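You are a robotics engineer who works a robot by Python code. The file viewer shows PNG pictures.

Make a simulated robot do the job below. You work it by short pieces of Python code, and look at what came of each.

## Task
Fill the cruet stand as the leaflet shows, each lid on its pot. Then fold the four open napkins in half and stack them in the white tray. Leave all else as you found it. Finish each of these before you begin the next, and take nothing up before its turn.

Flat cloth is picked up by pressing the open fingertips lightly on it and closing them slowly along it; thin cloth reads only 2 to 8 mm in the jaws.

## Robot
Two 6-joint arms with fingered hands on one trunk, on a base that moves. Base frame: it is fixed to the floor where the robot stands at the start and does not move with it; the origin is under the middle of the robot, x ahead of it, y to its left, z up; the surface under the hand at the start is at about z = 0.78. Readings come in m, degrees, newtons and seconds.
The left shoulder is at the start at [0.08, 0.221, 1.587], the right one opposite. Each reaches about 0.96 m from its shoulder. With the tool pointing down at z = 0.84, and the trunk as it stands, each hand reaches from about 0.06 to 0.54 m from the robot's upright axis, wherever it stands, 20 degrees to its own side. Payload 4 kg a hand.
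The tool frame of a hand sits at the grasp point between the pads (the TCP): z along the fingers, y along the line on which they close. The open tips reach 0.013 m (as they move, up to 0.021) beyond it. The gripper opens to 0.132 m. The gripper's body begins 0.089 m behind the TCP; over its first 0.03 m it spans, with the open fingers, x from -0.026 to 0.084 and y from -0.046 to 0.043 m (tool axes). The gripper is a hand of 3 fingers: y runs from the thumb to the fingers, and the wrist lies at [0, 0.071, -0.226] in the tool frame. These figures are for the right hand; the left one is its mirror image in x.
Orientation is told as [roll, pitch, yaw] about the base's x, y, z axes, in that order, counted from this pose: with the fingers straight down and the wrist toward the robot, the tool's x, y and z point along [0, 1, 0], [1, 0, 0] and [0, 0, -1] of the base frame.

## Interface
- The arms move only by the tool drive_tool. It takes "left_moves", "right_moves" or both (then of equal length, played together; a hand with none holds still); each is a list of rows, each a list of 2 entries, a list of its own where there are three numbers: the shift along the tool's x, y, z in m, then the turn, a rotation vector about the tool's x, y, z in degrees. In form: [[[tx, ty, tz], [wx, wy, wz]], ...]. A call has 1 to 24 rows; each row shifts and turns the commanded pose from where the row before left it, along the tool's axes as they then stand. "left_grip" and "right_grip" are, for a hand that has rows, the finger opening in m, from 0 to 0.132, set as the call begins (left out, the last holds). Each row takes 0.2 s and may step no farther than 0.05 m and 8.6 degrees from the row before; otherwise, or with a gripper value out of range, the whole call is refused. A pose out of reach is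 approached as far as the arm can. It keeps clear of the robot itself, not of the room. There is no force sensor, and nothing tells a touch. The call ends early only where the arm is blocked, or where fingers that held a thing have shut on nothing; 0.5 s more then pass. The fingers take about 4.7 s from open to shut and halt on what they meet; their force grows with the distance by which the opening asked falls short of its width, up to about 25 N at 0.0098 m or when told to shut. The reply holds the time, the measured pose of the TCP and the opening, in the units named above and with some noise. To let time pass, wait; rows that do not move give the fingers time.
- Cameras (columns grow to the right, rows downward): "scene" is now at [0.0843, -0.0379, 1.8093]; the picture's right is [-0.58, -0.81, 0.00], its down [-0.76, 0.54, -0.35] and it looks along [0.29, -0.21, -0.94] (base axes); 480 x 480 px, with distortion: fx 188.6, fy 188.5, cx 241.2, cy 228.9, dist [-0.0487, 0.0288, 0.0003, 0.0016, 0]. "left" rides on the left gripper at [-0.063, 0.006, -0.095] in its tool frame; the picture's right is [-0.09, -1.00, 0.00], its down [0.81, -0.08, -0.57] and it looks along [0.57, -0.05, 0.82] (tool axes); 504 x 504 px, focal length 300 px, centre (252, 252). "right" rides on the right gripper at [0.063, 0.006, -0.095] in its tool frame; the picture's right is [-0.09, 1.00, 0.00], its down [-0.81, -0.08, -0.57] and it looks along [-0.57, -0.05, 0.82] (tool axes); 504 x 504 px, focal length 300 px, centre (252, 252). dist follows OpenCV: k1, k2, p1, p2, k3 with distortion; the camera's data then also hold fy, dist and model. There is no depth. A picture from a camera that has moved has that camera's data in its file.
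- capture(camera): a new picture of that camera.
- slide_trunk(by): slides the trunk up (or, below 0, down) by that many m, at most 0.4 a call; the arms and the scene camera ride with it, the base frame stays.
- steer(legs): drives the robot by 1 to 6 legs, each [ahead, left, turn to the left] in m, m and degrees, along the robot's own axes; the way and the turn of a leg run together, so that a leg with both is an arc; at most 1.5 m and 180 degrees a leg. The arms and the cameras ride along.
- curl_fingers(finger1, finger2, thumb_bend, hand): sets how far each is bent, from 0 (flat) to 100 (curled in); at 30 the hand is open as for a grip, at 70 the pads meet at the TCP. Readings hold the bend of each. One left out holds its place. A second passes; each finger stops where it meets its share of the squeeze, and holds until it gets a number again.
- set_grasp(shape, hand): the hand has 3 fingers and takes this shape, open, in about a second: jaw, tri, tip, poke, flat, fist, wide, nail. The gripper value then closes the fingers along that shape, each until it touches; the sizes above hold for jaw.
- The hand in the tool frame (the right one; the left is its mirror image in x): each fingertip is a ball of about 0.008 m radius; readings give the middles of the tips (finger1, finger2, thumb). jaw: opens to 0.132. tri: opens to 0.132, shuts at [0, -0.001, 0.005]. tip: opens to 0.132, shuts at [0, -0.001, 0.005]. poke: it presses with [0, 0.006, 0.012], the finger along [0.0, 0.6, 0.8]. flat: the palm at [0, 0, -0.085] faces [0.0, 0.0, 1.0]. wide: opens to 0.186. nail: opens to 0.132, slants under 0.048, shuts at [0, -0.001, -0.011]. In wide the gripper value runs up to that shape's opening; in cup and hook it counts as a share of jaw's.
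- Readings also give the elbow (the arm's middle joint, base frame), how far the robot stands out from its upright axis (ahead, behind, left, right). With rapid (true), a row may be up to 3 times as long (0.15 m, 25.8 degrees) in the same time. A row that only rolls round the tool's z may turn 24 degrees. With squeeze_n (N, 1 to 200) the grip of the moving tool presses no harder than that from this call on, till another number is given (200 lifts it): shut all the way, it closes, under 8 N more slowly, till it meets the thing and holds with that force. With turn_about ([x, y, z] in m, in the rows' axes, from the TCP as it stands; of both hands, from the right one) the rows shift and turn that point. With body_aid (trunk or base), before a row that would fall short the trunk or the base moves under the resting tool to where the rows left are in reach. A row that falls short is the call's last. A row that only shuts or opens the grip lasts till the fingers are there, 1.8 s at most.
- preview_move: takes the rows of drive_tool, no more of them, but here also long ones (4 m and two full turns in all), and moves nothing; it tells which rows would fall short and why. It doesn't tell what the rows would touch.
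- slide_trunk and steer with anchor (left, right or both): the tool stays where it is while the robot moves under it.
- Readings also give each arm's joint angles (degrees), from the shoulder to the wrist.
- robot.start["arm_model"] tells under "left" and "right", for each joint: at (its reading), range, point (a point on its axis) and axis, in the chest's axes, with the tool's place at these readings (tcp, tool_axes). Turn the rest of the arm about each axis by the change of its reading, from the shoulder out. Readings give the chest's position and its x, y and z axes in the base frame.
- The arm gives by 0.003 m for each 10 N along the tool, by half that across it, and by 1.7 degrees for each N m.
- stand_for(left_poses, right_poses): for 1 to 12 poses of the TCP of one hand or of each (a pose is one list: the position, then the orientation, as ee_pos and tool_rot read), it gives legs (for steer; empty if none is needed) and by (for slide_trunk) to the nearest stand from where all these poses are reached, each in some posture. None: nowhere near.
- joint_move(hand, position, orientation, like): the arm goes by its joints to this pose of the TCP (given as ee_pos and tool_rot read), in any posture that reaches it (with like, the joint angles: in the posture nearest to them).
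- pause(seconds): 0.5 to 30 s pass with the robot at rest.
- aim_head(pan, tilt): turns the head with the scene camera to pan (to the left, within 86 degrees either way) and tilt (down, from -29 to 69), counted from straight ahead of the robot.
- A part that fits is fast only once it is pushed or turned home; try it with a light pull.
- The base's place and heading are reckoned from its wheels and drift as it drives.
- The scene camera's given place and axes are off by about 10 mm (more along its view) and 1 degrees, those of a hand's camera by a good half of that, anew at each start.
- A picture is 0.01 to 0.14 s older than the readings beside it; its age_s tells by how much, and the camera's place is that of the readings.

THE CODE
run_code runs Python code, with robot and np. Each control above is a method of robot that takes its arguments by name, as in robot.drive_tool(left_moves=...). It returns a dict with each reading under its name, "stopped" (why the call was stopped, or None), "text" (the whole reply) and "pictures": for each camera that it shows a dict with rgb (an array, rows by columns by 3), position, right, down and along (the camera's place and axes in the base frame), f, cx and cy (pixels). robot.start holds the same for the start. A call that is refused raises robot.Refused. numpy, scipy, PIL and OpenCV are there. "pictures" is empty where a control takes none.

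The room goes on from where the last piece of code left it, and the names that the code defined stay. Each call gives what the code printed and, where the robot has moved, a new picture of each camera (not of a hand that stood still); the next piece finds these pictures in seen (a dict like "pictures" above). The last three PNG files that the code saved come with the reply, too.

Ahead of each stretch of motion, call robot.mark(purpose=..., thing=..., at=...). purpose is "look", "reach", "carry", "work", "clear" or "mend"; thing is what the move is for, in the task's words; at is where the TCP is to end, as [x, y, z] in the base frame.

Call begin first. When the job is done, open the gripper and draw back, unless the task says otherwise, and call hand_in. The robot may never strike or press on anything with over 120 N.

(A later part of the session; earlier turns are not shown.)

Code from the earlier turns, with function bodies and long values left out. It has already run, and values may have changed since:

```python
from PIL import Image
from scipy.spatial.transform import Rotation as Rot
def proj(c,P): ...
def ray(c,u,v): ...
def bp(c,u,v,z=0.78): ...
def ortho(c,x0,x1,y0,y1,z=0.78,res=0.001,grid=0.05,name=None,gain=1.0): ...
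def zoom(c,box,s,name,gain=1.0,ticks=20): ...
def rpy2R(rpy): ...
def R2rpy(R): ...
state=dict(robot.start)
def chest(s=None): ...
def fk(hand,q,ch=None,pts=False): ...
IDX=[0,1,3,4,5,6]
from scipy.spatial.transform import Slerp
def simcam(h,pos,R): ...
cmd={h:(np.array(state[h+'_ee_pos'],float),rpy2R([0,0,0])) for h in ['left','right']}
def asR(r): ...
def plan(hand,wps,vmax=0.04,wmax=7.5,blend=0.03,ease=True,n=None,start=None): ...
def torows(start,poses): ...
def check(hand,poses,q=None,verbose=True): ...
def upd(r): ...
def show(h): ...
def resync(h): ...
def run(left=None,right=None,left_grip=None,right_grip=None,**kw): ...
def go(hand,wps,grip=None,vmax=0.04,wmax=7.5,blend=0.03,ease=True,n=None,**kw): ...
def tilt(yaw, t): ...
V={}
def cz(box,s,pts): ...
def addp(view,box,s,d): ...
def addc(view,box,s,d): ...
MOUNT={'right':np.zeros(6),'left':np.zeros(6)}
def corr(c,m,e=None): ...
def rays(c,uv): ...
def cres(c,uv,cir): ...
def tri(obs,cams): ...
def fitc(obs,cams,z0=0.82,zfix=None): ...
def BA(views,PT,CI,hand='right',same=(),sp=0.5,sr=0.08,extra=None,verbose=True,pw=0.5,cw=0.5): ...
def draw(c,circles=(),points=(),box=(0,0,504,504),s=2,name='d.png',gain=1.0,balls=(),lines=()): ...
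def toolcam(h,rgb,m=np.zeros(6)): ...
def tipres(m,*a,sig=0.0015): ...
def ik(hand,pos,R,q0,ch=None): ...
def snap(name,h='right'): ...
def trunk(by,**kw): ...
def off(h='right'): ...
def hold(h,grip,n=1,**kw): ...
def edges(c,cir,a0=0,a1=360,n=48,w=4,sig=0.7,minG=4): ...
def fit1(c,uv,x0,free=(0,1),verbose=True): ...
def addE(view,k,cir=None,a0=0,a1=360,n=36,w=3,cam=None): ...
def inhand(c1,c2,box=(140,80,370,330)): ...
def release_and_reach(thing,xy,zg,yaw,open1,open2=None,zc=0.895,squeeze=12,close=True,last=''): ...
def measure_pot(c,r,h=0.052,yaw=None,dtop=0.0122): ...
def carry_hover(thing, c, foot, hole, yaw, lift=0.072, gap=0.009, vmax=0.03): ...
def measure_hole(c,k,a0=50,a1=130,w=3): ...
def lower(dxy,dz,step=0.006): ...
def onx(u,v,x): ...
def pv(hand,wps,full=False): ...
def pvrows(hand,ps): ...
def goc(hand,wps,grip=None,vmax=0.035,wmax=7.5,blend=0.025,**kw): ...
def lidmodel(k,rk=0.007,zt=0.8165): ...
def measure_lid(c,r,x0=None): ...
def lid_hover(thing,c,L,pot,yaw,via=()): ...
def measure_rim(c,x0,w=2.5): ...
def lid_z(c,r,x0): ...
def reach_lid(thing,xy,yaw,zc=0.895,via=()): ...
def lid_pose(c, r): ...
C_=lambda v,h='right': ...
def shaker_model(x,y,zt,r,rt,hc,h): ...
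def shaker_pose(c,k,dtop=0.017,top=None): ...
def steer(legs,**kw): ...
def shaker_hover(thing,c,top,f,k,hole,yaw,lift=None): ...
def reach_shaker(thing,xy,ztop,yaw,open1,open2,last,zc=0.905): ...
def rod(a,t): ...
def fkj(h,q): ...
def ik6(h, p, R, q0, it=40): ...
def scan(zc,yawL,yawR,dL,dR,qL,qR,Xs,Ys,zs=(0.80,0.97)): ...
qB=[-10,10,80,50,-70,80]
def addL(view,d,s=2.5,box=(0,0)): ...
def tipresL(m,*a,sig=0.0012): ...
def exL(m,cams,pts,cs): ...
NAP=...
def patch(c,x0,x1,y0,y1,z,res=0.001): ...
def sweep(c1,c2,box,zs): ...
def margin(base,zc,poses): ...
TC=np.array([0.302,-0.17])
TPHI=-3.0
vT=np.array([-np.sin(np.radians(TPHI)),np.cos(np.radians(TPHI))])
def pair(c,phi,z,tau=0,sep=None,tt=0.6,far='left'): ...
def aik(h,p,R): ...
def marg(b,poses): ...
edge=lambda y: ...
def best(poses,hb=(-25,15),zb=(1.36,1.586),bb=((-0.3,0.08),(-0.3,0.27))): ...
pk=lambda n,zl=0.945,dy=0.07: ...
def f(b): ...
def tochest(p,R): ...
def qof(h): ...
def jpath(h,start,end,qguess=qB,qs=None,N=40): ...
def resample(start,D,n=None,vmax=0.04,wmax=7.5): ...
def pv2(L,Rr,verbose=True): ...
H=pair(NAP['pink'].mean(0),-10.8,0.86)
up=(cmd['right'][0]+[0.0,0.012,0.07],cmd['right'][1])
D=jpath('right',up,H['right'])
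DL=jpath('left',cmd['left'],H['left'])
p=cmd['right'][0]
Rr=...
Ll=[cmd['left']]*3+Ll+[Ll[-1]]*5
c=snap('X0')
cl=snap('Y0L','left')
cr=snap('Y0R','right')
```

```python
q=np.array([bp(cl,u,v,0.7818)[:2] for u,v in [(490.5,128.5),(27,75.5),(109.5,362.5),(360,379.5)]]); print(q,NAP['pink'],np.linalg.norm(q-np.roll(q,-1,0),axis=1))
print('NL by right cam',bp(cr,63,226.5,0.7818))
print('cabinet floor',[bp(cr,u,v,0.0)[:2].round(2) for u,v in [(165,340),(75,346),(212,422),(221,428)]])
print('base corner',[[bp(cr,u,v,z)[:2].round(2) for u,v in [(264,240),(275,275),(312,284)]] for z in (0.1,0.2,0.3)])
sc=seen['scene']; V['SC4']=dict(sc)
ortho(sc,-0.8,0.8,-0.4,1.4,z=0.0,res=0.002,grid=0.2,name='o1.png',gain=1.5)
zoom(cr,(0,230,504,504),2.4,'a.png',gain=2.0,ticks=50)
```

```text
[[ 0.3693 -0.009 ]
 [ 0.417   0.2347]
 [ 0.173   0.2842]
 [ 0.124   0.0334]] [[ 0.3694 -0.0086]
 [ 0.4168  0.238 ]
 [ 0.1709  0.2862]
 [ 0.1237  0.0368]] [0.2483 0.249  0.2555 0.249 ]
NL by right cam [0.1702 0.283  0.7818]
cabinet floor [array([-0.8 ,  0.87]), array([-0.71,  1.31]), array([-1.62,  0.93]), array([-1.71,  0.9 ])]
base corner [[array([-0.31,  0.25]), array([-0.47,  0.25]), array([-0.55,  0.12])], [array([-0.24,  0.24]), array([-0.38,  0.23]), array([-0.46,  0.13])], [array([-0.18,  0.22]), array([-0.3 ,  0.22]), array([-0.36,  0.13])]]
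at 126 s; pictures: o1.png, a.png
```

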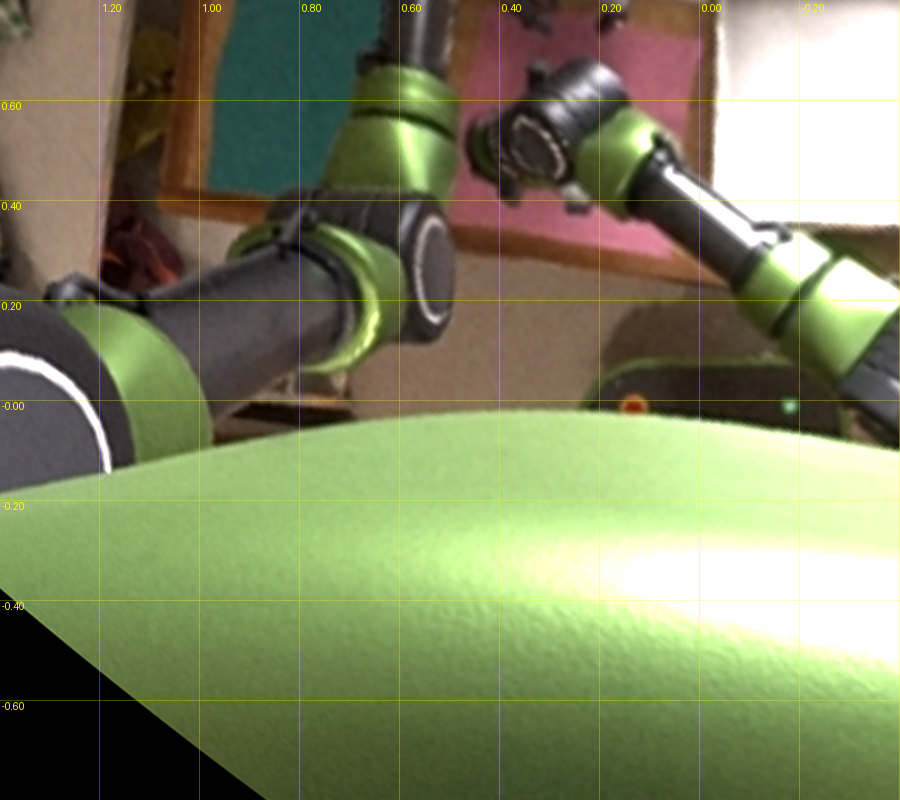

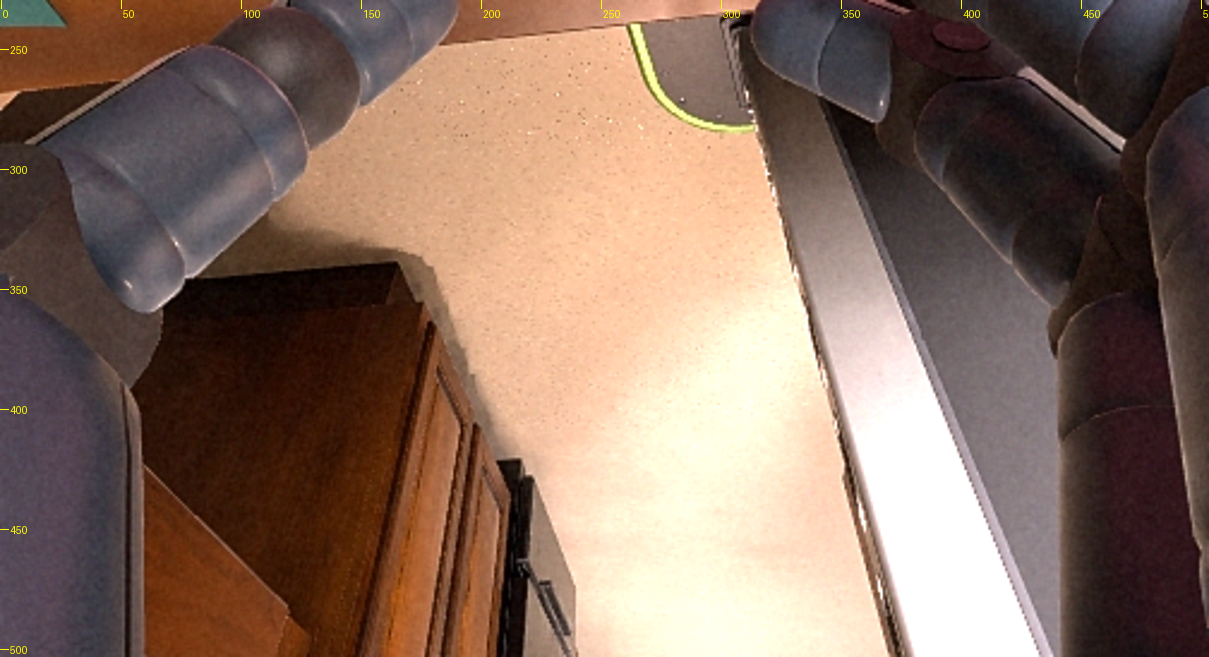

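```python
OFFS={h:off(h) for h in cmd}
def comp(pp): return {h:(pp[h][0]-OFFS[h],pp[h][1]) for h in pp}
def run2(seq,lg=None,rg=None,prev=True,**kw):
    seq=[comp(s) for s in seq]; L=[s['left'] for s in seq]; Rr=[s['right'] for s in seq]
    if prev: assert pv2(L,Rr)
    return run(left=L,right=Rr,left_grip=lg,right_grip=rg,**kw)
def hold2(g,n=1,**kw): return run(left=[cmd['left']]*n,right=[cmd['right']]*n,left_grip=g,right_grip=g,**kw)
NC=np.array([0.2703,0.1367]); NPHI=-10.9
run2([pair(NC,NPHI,z) for z in (0.842,0.818,0.803,0.799)])
OFFS={h:off(h) for h in cmd}
run2([pair(NC,NPHI,z) for z in (0.796,0.7935)],prev=False)
print({h:(off(h)-OFFS[h])*1000 for h in cmd},state['left_fingertips'],state['right_fingertips'])
cl=snap('Y1L','left'); cr=snap('Y1R','right')
```

```text
left t 127.5 pos [0.3582 0.1192 0.7993] rot [0.1, -0.4, 79.3] w 0.0417 dev mm [-2.3  1.2  1.8] deg [-0.2  0.1  0.2] q [-4.3, 20.2, 0.0, 46.3, 40.7, -76.0, 69.9]
right t 127.5 pos [0.1819 0.1528 0.799 ] rot [-0.1, -0.5, -100.8] w 0.0433 dev mm [-0.3 -0.2  0. ] deg [0.1 0.1 0.1] q [-49.6, 7.9, 0.0, 63.7, 29.3, -39.7, 133.0]
left t 128.2 pos [0.3585 0.1196 0.7951] rot [0.1, -0.3, 79.3] w 0.0417 dev mm [-2.5  1.1  3.4] deg [-0.3  0.2  0.2] q [-4.2, 21.0, 0.0, 44.1, 41.0, -75.1, 68.9]
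right t 128.2 pos [0.1822 0.1545 0.7945] rot [0.0, -0.5, -100.9] w 0.0433 dev mm [-0.   0.6  1. ] deg [ 0.1 -0.  -0. ] q [-49.7, 8.5, 0.0, 61.9, 29.9, -38.6, 132.3]
{'left': array([-0.1763, -0.0814,  1.6   ]), 'right': array([0.2763, 0.7814, 1.    ])} [[-0.0126, 0.029, 0.0054], [0.013, 0.029, 0.0052], [0.0001, -0.03, 0.0036]] [[0.012, 0.0296, 0.0046], [-0.0114, 0.0294, 0.0051], [-0.0004, -0.0297, 0.004]]
at 128 s; pictures: scene, right, left
```

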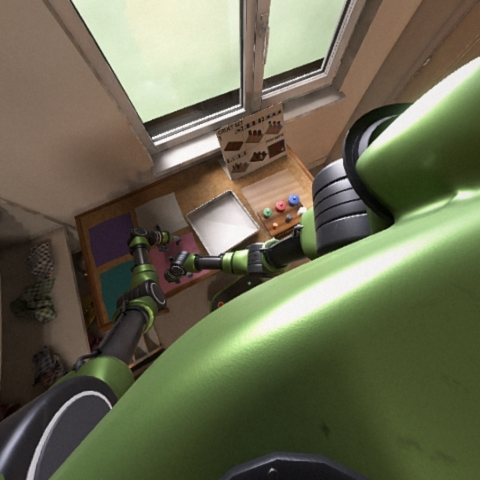

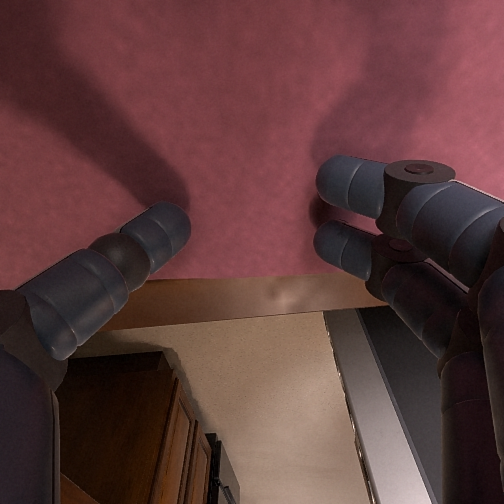

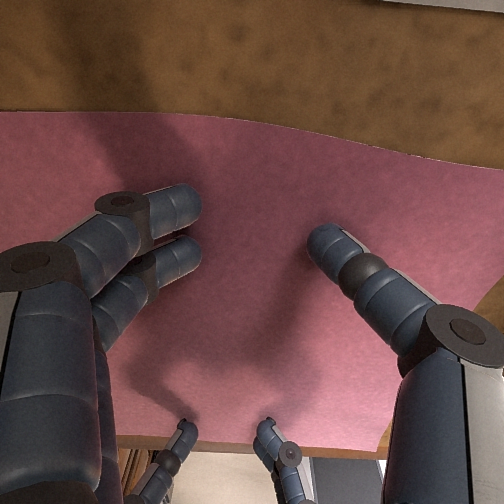

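```python
robot.mark(purpose='work',thing='pink napkin',at=[float(v) for v in state['left_ee_pos']])
cmdR=(cmd['right'][0]-[0,0,0.0004],cmd['right'][1])
run(left=[cmd['left']]*10,right=[cmdR]*10,left_grip=0.0,right_grip=0.0,squeeze_n=200)
print(state['left_fingertips'],state['right_fingertips'],state['left_bend'],state['right_bend'])
cl=snap('Y2L','left'); cr=snap('Y2R','right')
def both(name='a.png',gain=1.4,box=(0,0,504,504),s=1.6):
    a=np.array(zoom(cl,box,s,name,gain=gain,ticks=50)); b=np.array(zoom(cr,box,s,name,gain=gain,ticks=50)); Image.fromarray(np.hstack([a,b])).save(name)
both()
```

```text
left t 132.7 pos [0.3586 0.119  0.796 ] rot [0.2, -0.3, 79.3] w 0.0 dev mm [-2.4  0.5  4.3] deg [-0.3  0.3  0.2] q [-4.2, 21.1, 0.0, 44.2, 41.0, -75.3, 69.1]
right t 132.7 pos [0.1833 0.1545 0.7945] rot [0.1, -0.3, -100.9] w 0.0066 dev mm [1.1 0.6 1.4] deg [ 0.3 -0.2  0. ] q [-49.6, 8.6, 0.0, 61.8, 30.1, -38.5, 132.1]
[[-0.0117, 0.0055, 0.0056], [0.0116, 0.0056, 0.0065], [0.0, -0.0106, 0.0052]] [[0.0121, 0.001, 0.0028], [-0.0117, 0.0041, 0.0015], [-0.0003, -0.0093, 0.0012]] [71.0, 71.0, 70.0] [73.0, 72.0, 67.0]
at 133 s; pictures: scene, right, left, a.png
```

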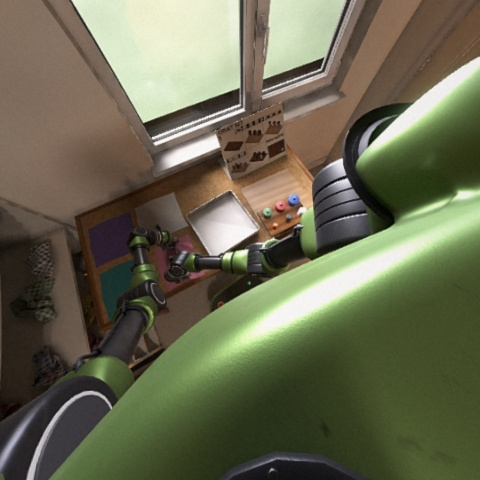

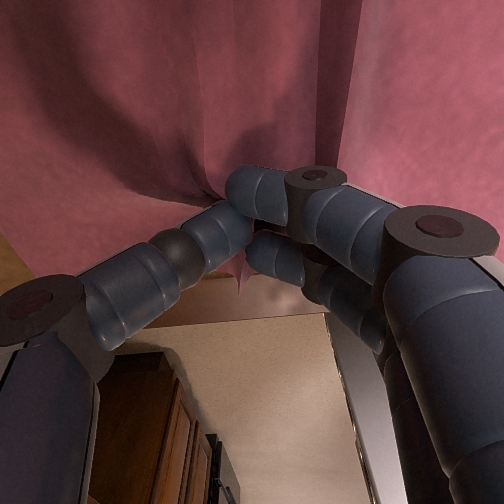

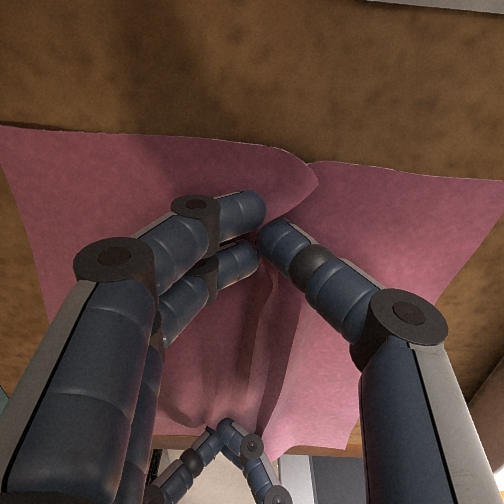

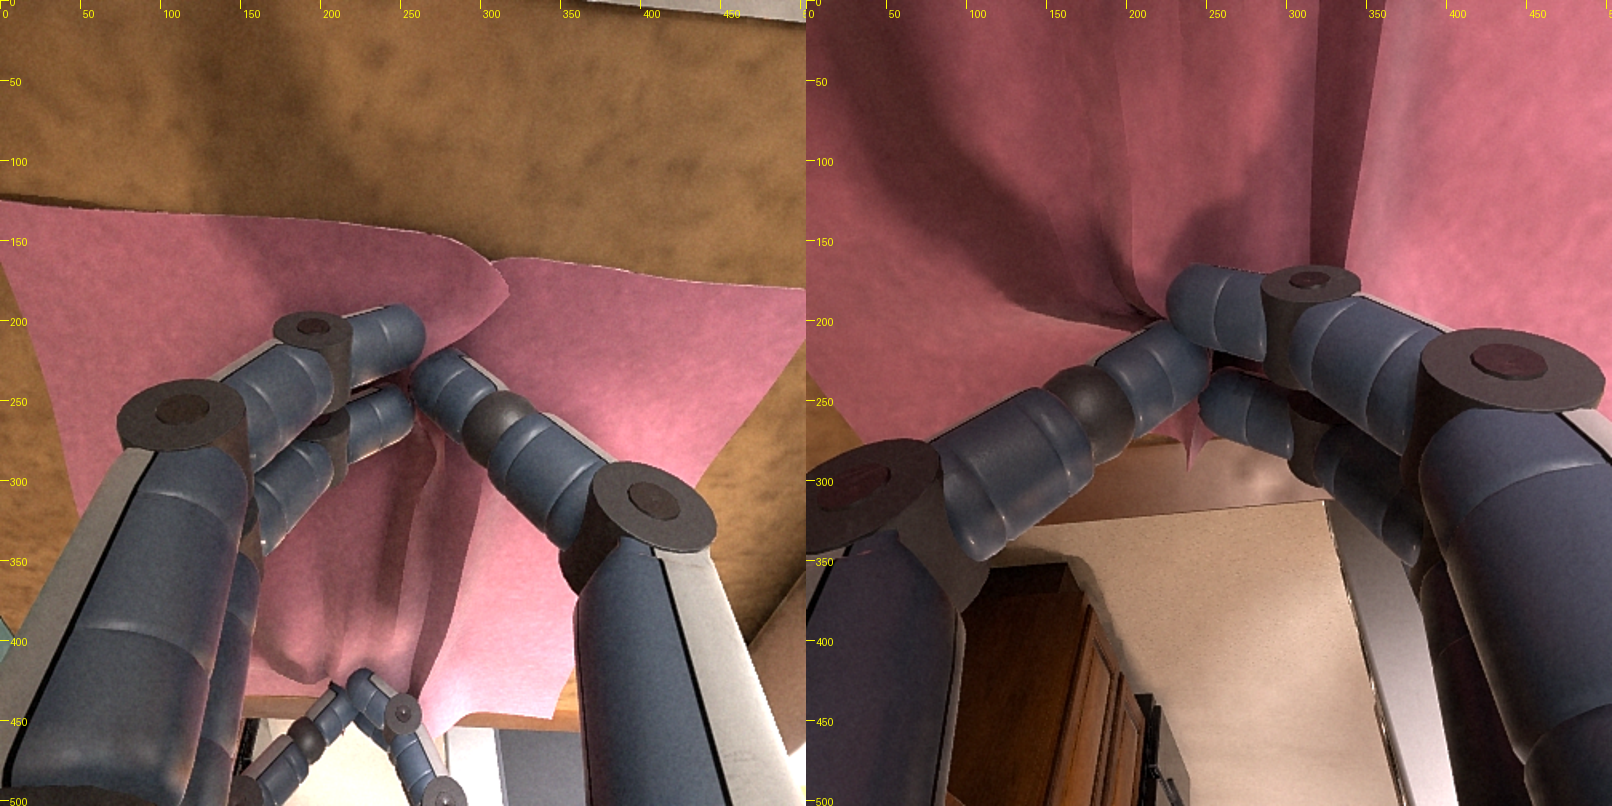

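```python
zoom(cl,(170,120,370,320),5,'a.png',gain=2.0); zoom(cr,(150,120,350,320),5,'b.png',gain=2.4); zoom(cl,(140,380,360,480),5,'d.png',gain=1.4)
```

```text
at 133 s; pictures: a.png, b.png, d.png
```

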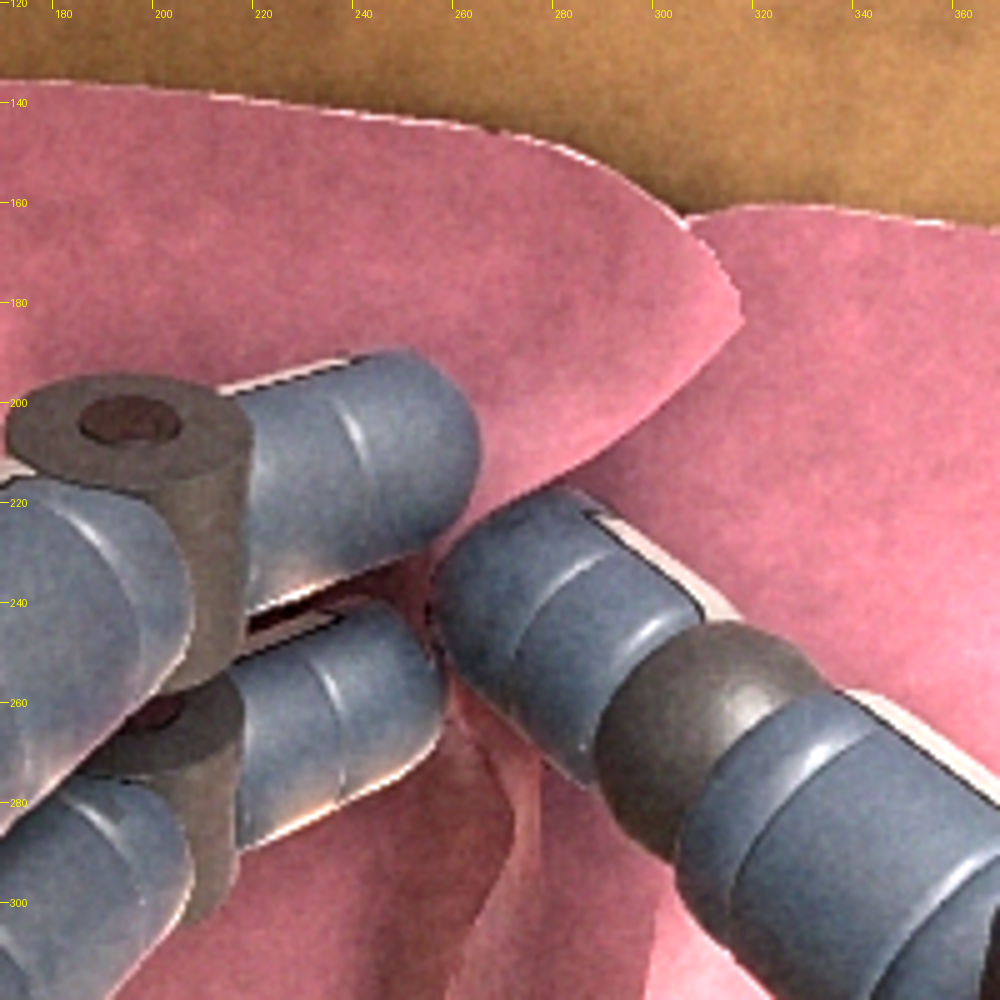

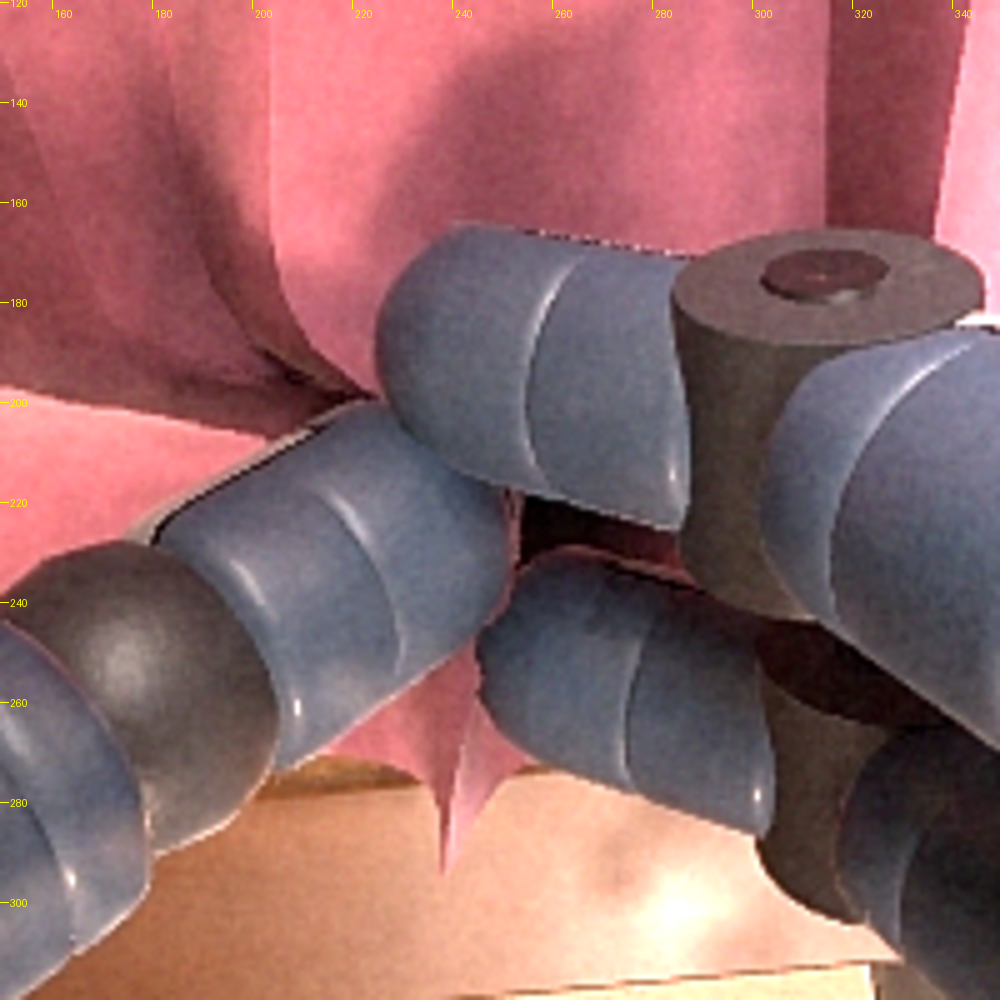

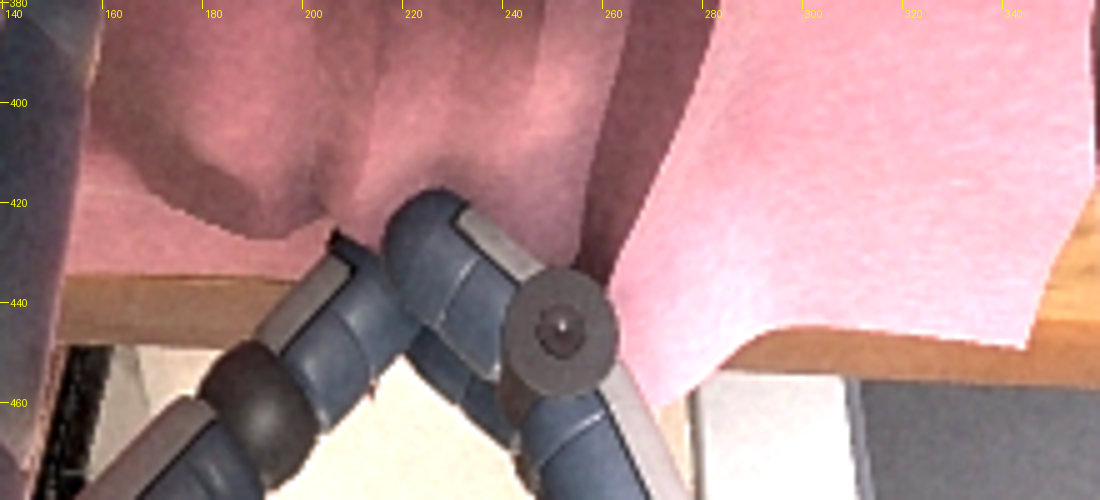

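```python
robot.mark(purpose='work',thing='pink napkin',at=[0.36,0.12,0.825])
run2([pair(NC,NPHI,z) for z in (0.798,0.805,0.815,0.825)],prev=False)
print(state['left_fingertips'],state['right_fingertips'],state['left_bend'],state['right_bend'])
cl=snap('Y3L','left'); cr=snap('Y3R','right'); both()
```

```text
left t 134.0 pos [0.3578 0.1198 0.8248] rot [0.2, -0.5, 79.3] w 0.0 dev mm [-3.2  1.3  1.6] deg [-0.1  0.2  0.2] q [-4.3, 17.3, 0.0, 55.4, 39.8, -80.8, 74.0]
right t 134.0 pos [0.1827 0.1535 0.825 ] rot [0.0, -0.5, -100.9] w 0.0059 dev mm [ 0.5 -0.4  0. ] deg [ 0.1 -0.  -0. ] q [-49.6, 6.2, 0.0, 70.5, 26.6, -44.1, 136.6]
[[-0.0114, 0.003, 0.0051], [0.012, 0.0036, 0.0061], [-0.0001, -0.0079, 0.0051]] [[0.0124, 0.0004, 0.0024], [-0.0117, 0.0041, 0.0015], [-0.0001, -0.0079, 0.0008]] [72.0, 71.0, 70.0] [73.0, 72.0, 67.0]
at 134 s; pictures: scene, right, left, a.png
```

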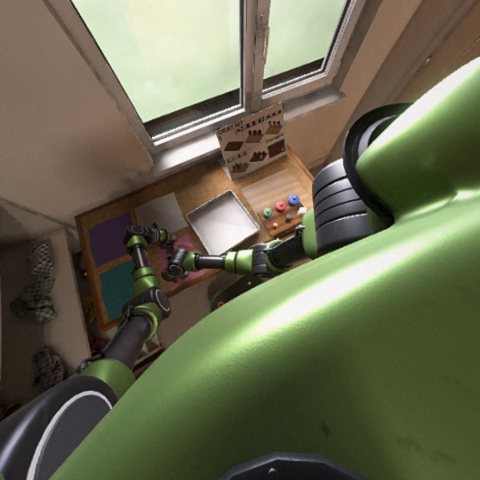

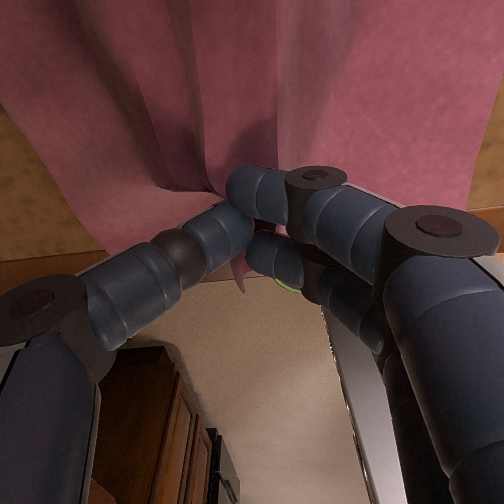

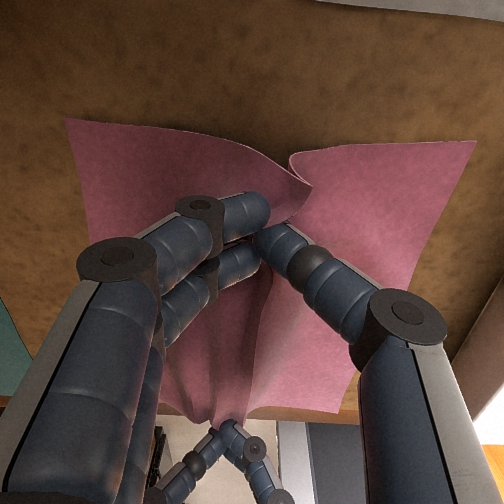

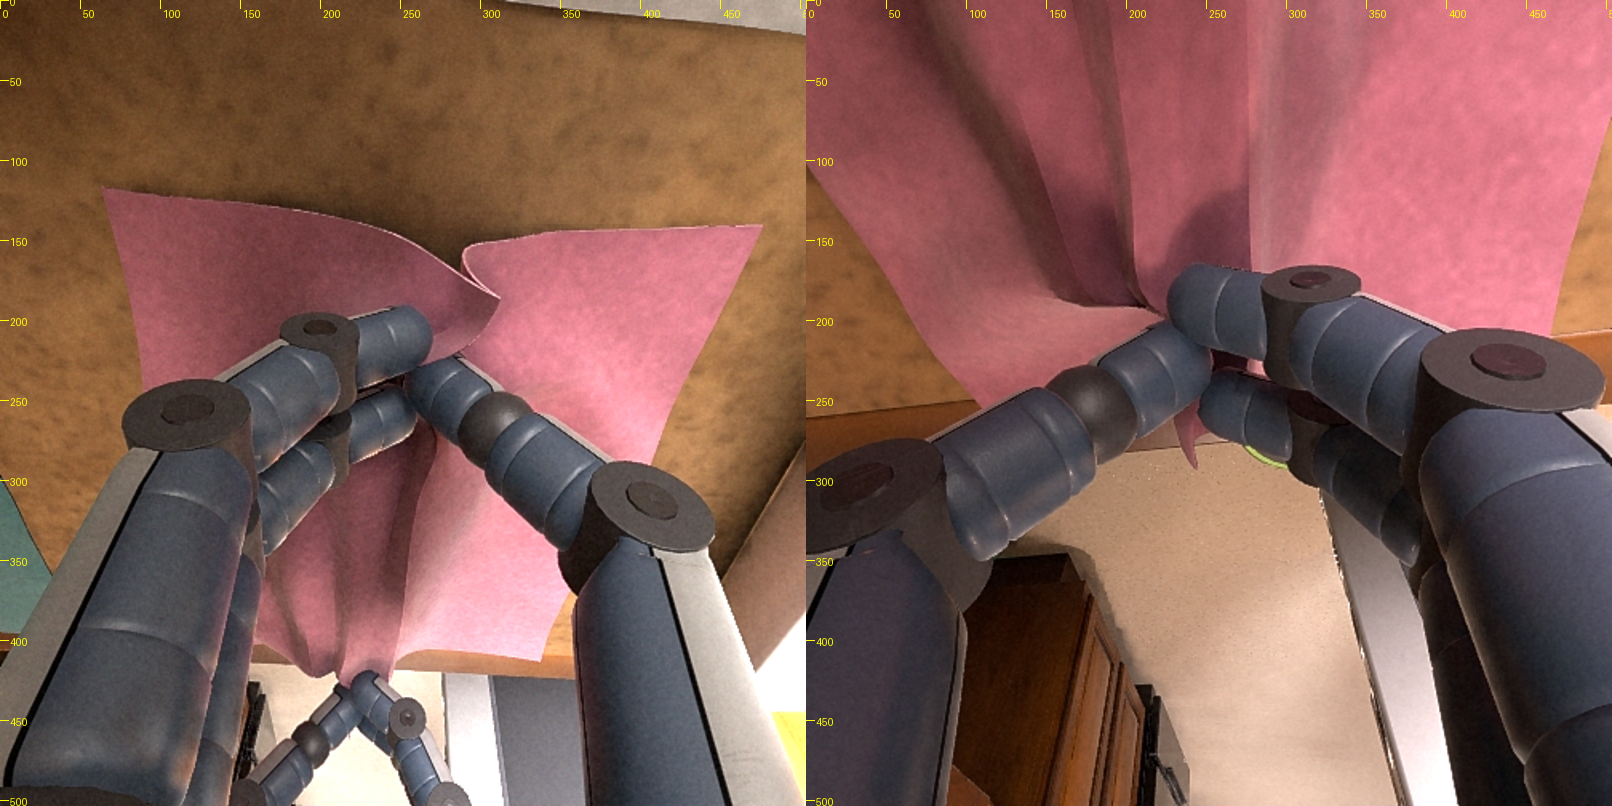

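```python
def rel(p,c=None,phi=None):
    c=NC if c is None else c; phi=NPHI if phi is None else phi
    u=np.array([np.cos(np.radians(phi)),np.sin(np.radians(phi))]); v=np.array([-u[1],u[0]]); d=np.array(p[:2])-c
    return np.array([d@u,d@v]).round(4)
print('FL',rel(bp(cl,65,118,0.782)),'FR',rel(bp(cl,476,141,0.782)),'NR',rel(bp(cl,338,413,0.782)))
robot.mark(purpose='work',thing='pink napkin',at=[0.36,0.12,0.88])
run2([pair(NC,NPHI,z) for z in (0.835,0.85,0.865,0.875)],prev=True)
cl=snap('Y4L','left'); cr=snap('Y4R','right'); both()
```

```text
FL [0.118  0.0859] FR [ 0.1267 -0.0959] NR [-0.1214 -0.1002]
left t 135.4 pos [0.3578 0.12   0.8747] rot [0.1, -0.5, 79.3] w 0.0 dev mm [-3.2  1.5  1.5] deg [-0.1  0.1  0.2] q [-4.2, 14.2, 0.0, 68.7, 39.2, -88.7, 80.4]
right t 135.4 pos [0.1824 0.1538 0.8745] rot [0.0, -0.5, -100.9] w 0.0059 dev mm [ 0.2 -0.1 -0.5] deg [ 0.1 -0.  -0. ] q [-49.7, 4.0, 0.0, 81.7, 23.1, -52.3, 141.8]
at 135 s; pictures: scene, right, left, a.png
```

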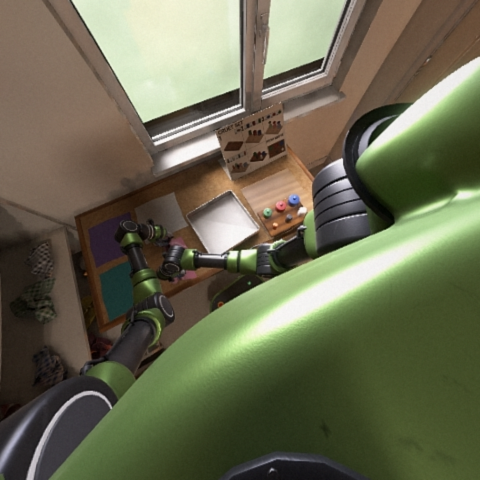

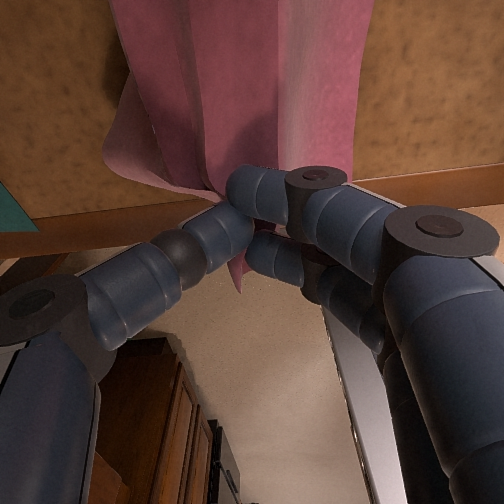

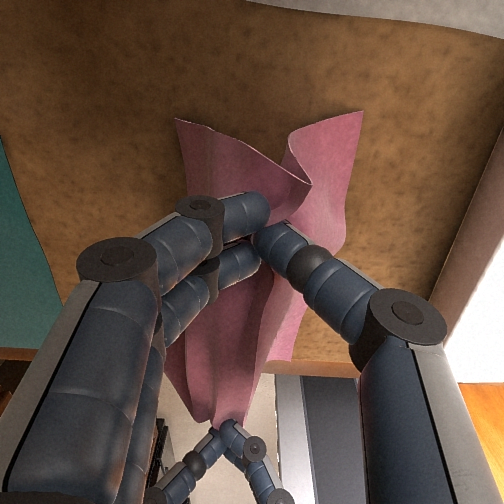

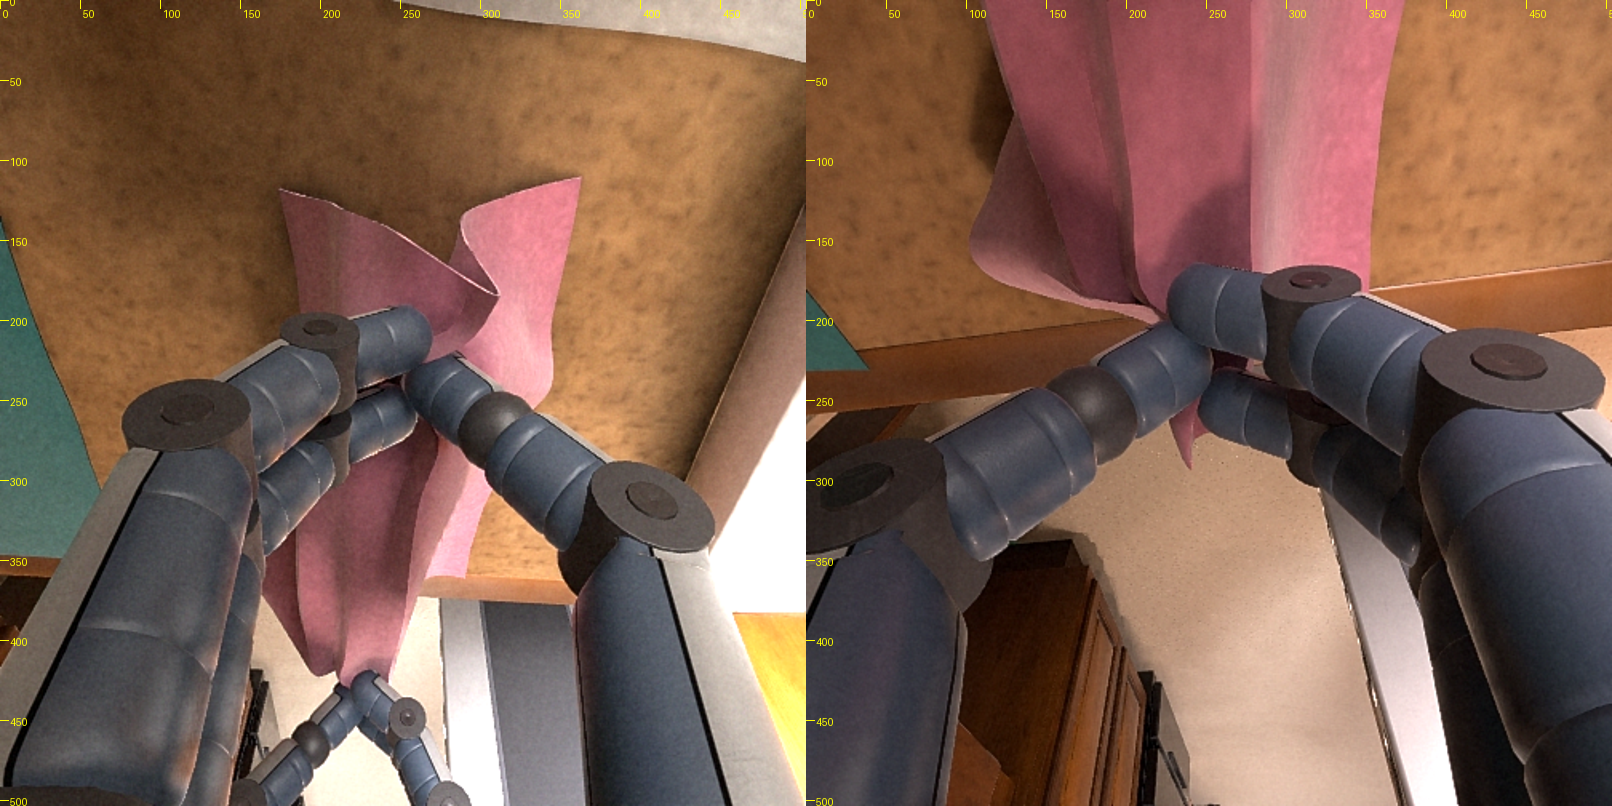

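```python
c3=corr(V['Y3R'],MOUNT['right'])
print('near end: left edge',rel(bp(c3,108,252,0.782)),rel(bp(c3,0,100,0.782)),'right edge',rel(bp(c3,465,205,0.782)),rel(bp(c3,500,80,0.782)))
print('now FL',rel(bp(cl,174,118,0.782)),'FR',rel(bp(cl,363,111,0.782)),'NR',rel(bp(cl,291,360,0.782)))
tp=[pair(TC+vT*0.06,TPHI,0.95),pair(TC-vT*0.06,TPHI,0.80),pair(TC-vT*0.06,TPHI,0.805,tau=25),pair(TC-vT*0.09,TPHI,0.87)]
for st in [(-0.08,-0.15,0),(-0.06,-0.12,0),(-0.05,-0.15,0),(-0.08,-0.19,0),(-0.04,-0.1,0)]:
    print(st,[(zc,(round(m_[0]),)+m_[1:]) for zc in (1.536,1.49) for m_ in [marg([*st,zc],tp)]])
```

```text
near end: left edge [-0.1232  0.0796] [-0.0494  0.0951] right edge [-0.1121 -0.0999] [-0.0594 -0.0964]
now FL [0.1109 0.0506] FR [ 0.1257 -0.0587] NR [-0.1166 -0.0592]
(-0.08, -0.15, 0) [(1.536, (-3, 2, 'left', 'bend')), (1.49, (19, 2, 'right', 'body'))]
(-0.06, -0.12, 0) [(1.536, (-15, 2, 'left', 'reach')), (1.49, (13, 2, 'right', 'body'))]
(-0.05, -0.15, 0) [(1.536, (13, 2, 'left', 'bend')), (1.49, (16, 0, 'right', 'az'))]
(-0.08, -0.19, 0) [(1.536, (14, 2, 'left', 'bend')), (1.49, (15, 0, 'right', 'az'))]
(-0.04, -0.1, 0) [(1.536, (-15, 2, 'left', 'reach')), (1.49, (7, 2, 'right', 'body'))]
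at 135 s; pictures: none, as the robot has not moved
```

```python
def interp(a,b,n,ease=True,**kw):
    # a,b: (cx,cy,phi,z,tau)
    a=np.array(a,float); b=np.array(b,float); w=np.ones(n)
    if ease and n>=3: w[0]=0.6; w[-1]=0.4
    return [pair(v[:2],v[2],v[3],v[4],**kw) for v in [a+(b-a)*s for s in np.cumsum(w)/w.sum()]]
def curve(keys,n,ease=True,**kw):
    from scipy.interpolate import PchipInterpolator
    K=np.array(keys,float); d=np.r_[0,np.cumsum(np.linalg.norm(np.diff(K[:,[0,1,3]],axis=0),axis=1)+1e-4*np.abs(np.diff(K[:,4]))+1e-6)]
    f=PchipInterpolator(d,K); w=np.ones(n)
    if ease and n>=3: w[0]=0.6; w[-1]=0.4
    return [pair(v[:2],v[2],v[3],v[4],**kw) for v in f(np.cumsum(w)/w.sum()*d[-1])]
robot.mark(purpose='carry',thing='pink napkin',at=[0.39,-0.235,0.81])
run2(curve([(*NC,NPHI,0.875,0),(0.258,0.125,-9,0.92,0),(0.208,0.075,TPHI,0.955,0)],7))
cl=snap('Y5L','left'); cr=snap('Y5R','right'); both('b.png')
r=steer([[0.098,-0.18,0]])
cl=snap('Y6L','left'); cr=snap('Y6R','right'); both()
```

```text
left t 137.4 pos [0.2974 0.0708 0.9551] rot [0.0, -0.6, 86.8] w 0.0 dev mm [-2.8  1.7  1.9] deg [ 0.   0.  -0.2] q [-11.8, 3.0, 0.0, 96.4, 38.9, -91.8, 102.5]
right t 137.4 pos [0.1193 0.08   0.9552] rot [0.0, -0.5, -93.4] w 0.0059 dev mm [0.9 0.1 0.2] deg [ 0.1 -0.  -0.4] q [-48.4, -10.8, 0.0, 110.6, 24.9, -68.7, 139.2]
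left t 141.7 pos [ 0.3948 -0.1073  0.9554] rot [0.0, -0.6, 86.9] w 0.0 dev mm [-2.8  1.7  1.9] deg [0. 0. 0.] q [-11.9, 2.9, 0.0, 96.5, 38.9, -91.8, 102.6]
right t 141.7 pos [ 0.2162 -0.0985  0.9553] rot [0.1, -0.7, -92.8] w 0.0059 dev mm [0.9 0.1 0.2] deg [0. 0. 0.] q [-48.5, -10.8, 0.0, 110.7, 24.9, -69.0, 138.9]
[-0.0755, -0.1785, 0.3] [-0.0725, -0.1785, 1.5365] None
at 142 s; pictures: scene, right, left, b.png, a.png
```

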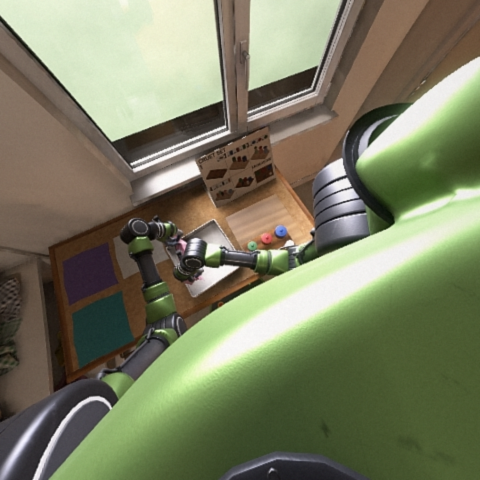

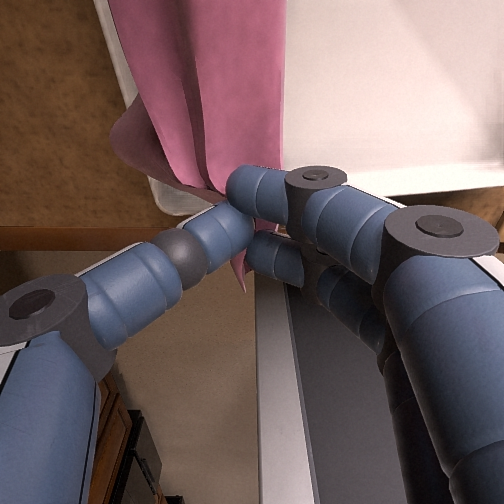

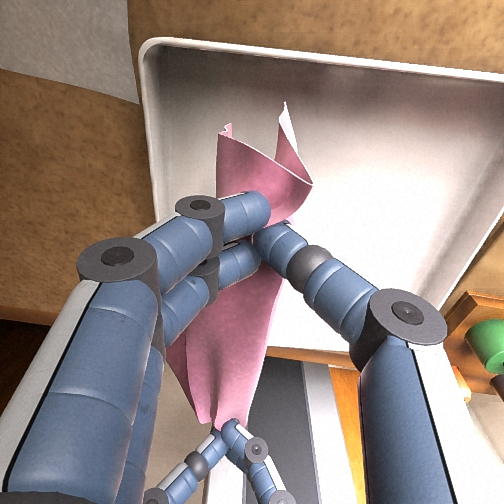

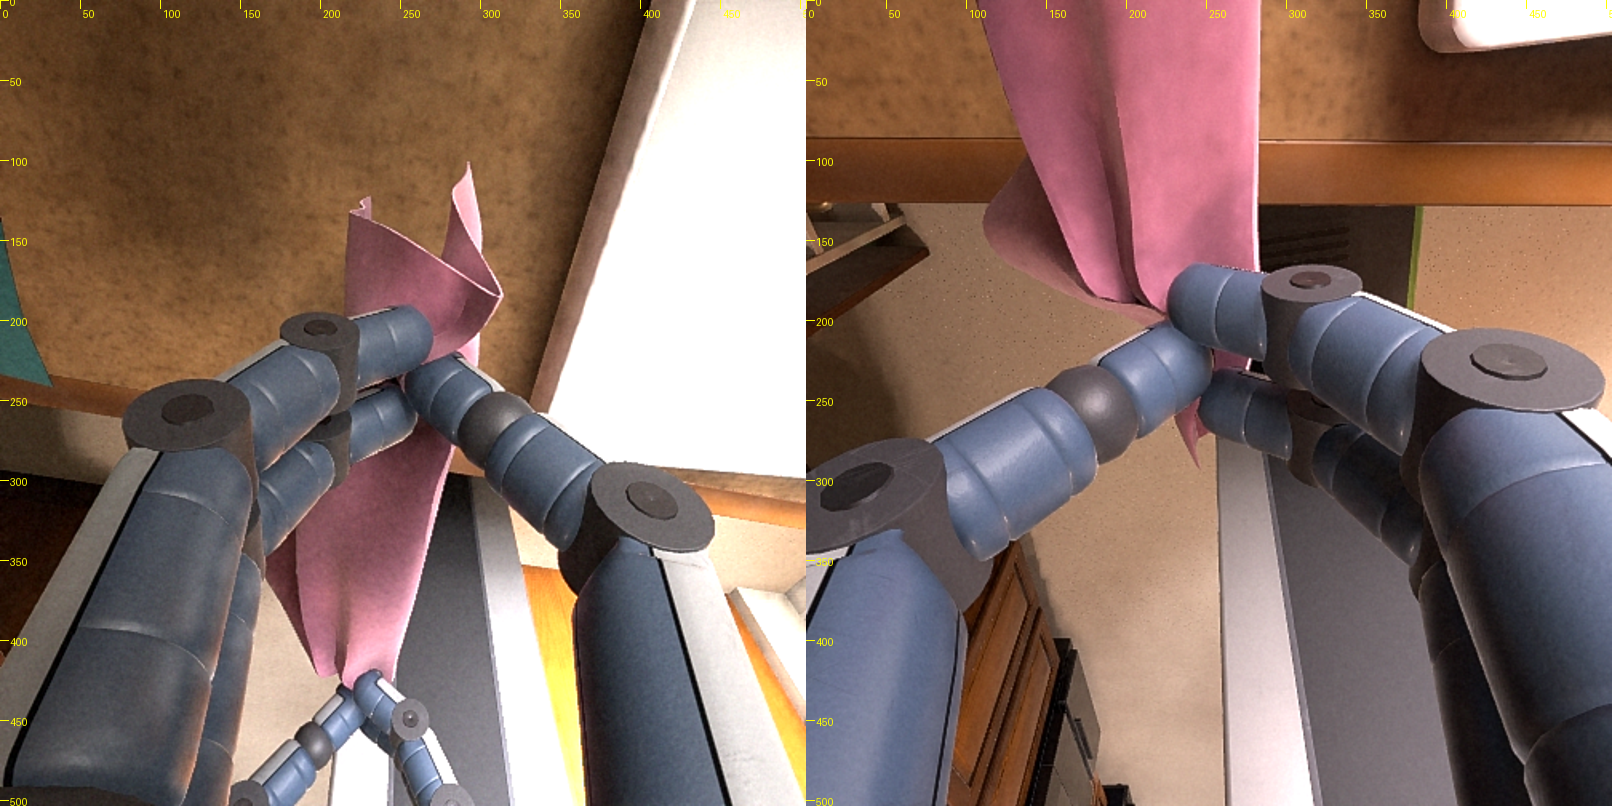

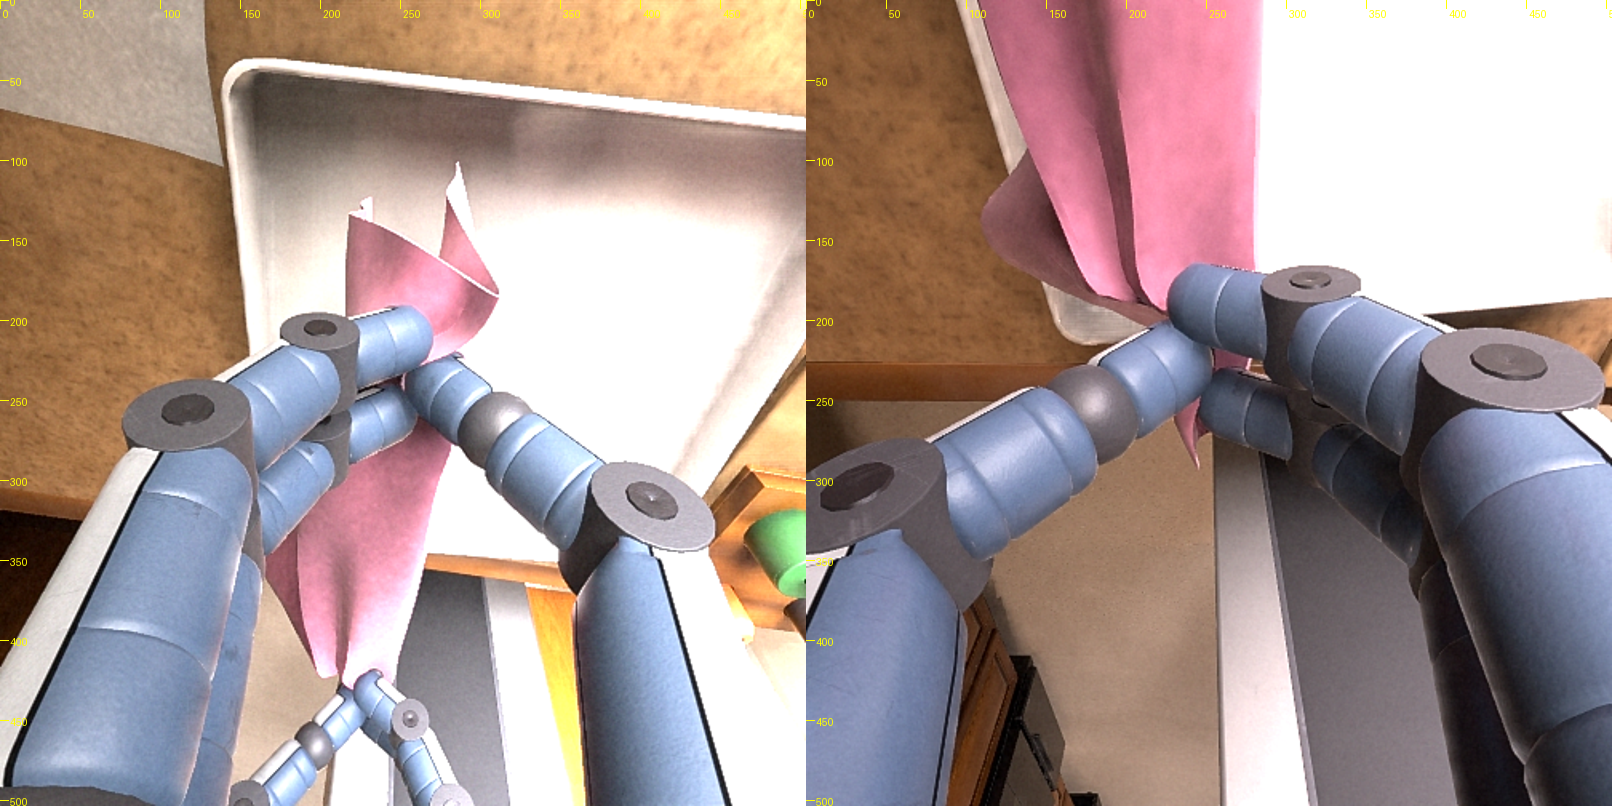

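```python
a=ortho(cl,0.1,0.5,-0.38,0.04,z=0.82,res=0.0006,grid=0.05,name='a.png',gain=0.95)
b=ortho(cr,0.1,0.5,-0.38,0.04,z=0.82,res=0.0006,grid=0.05,name='a.png',gain=0.95)
Image.fromarray(np.hstack([np.array(a),np.array(b)])).save('a.png')
```

```text
at 142 s; pictures: a.png
```

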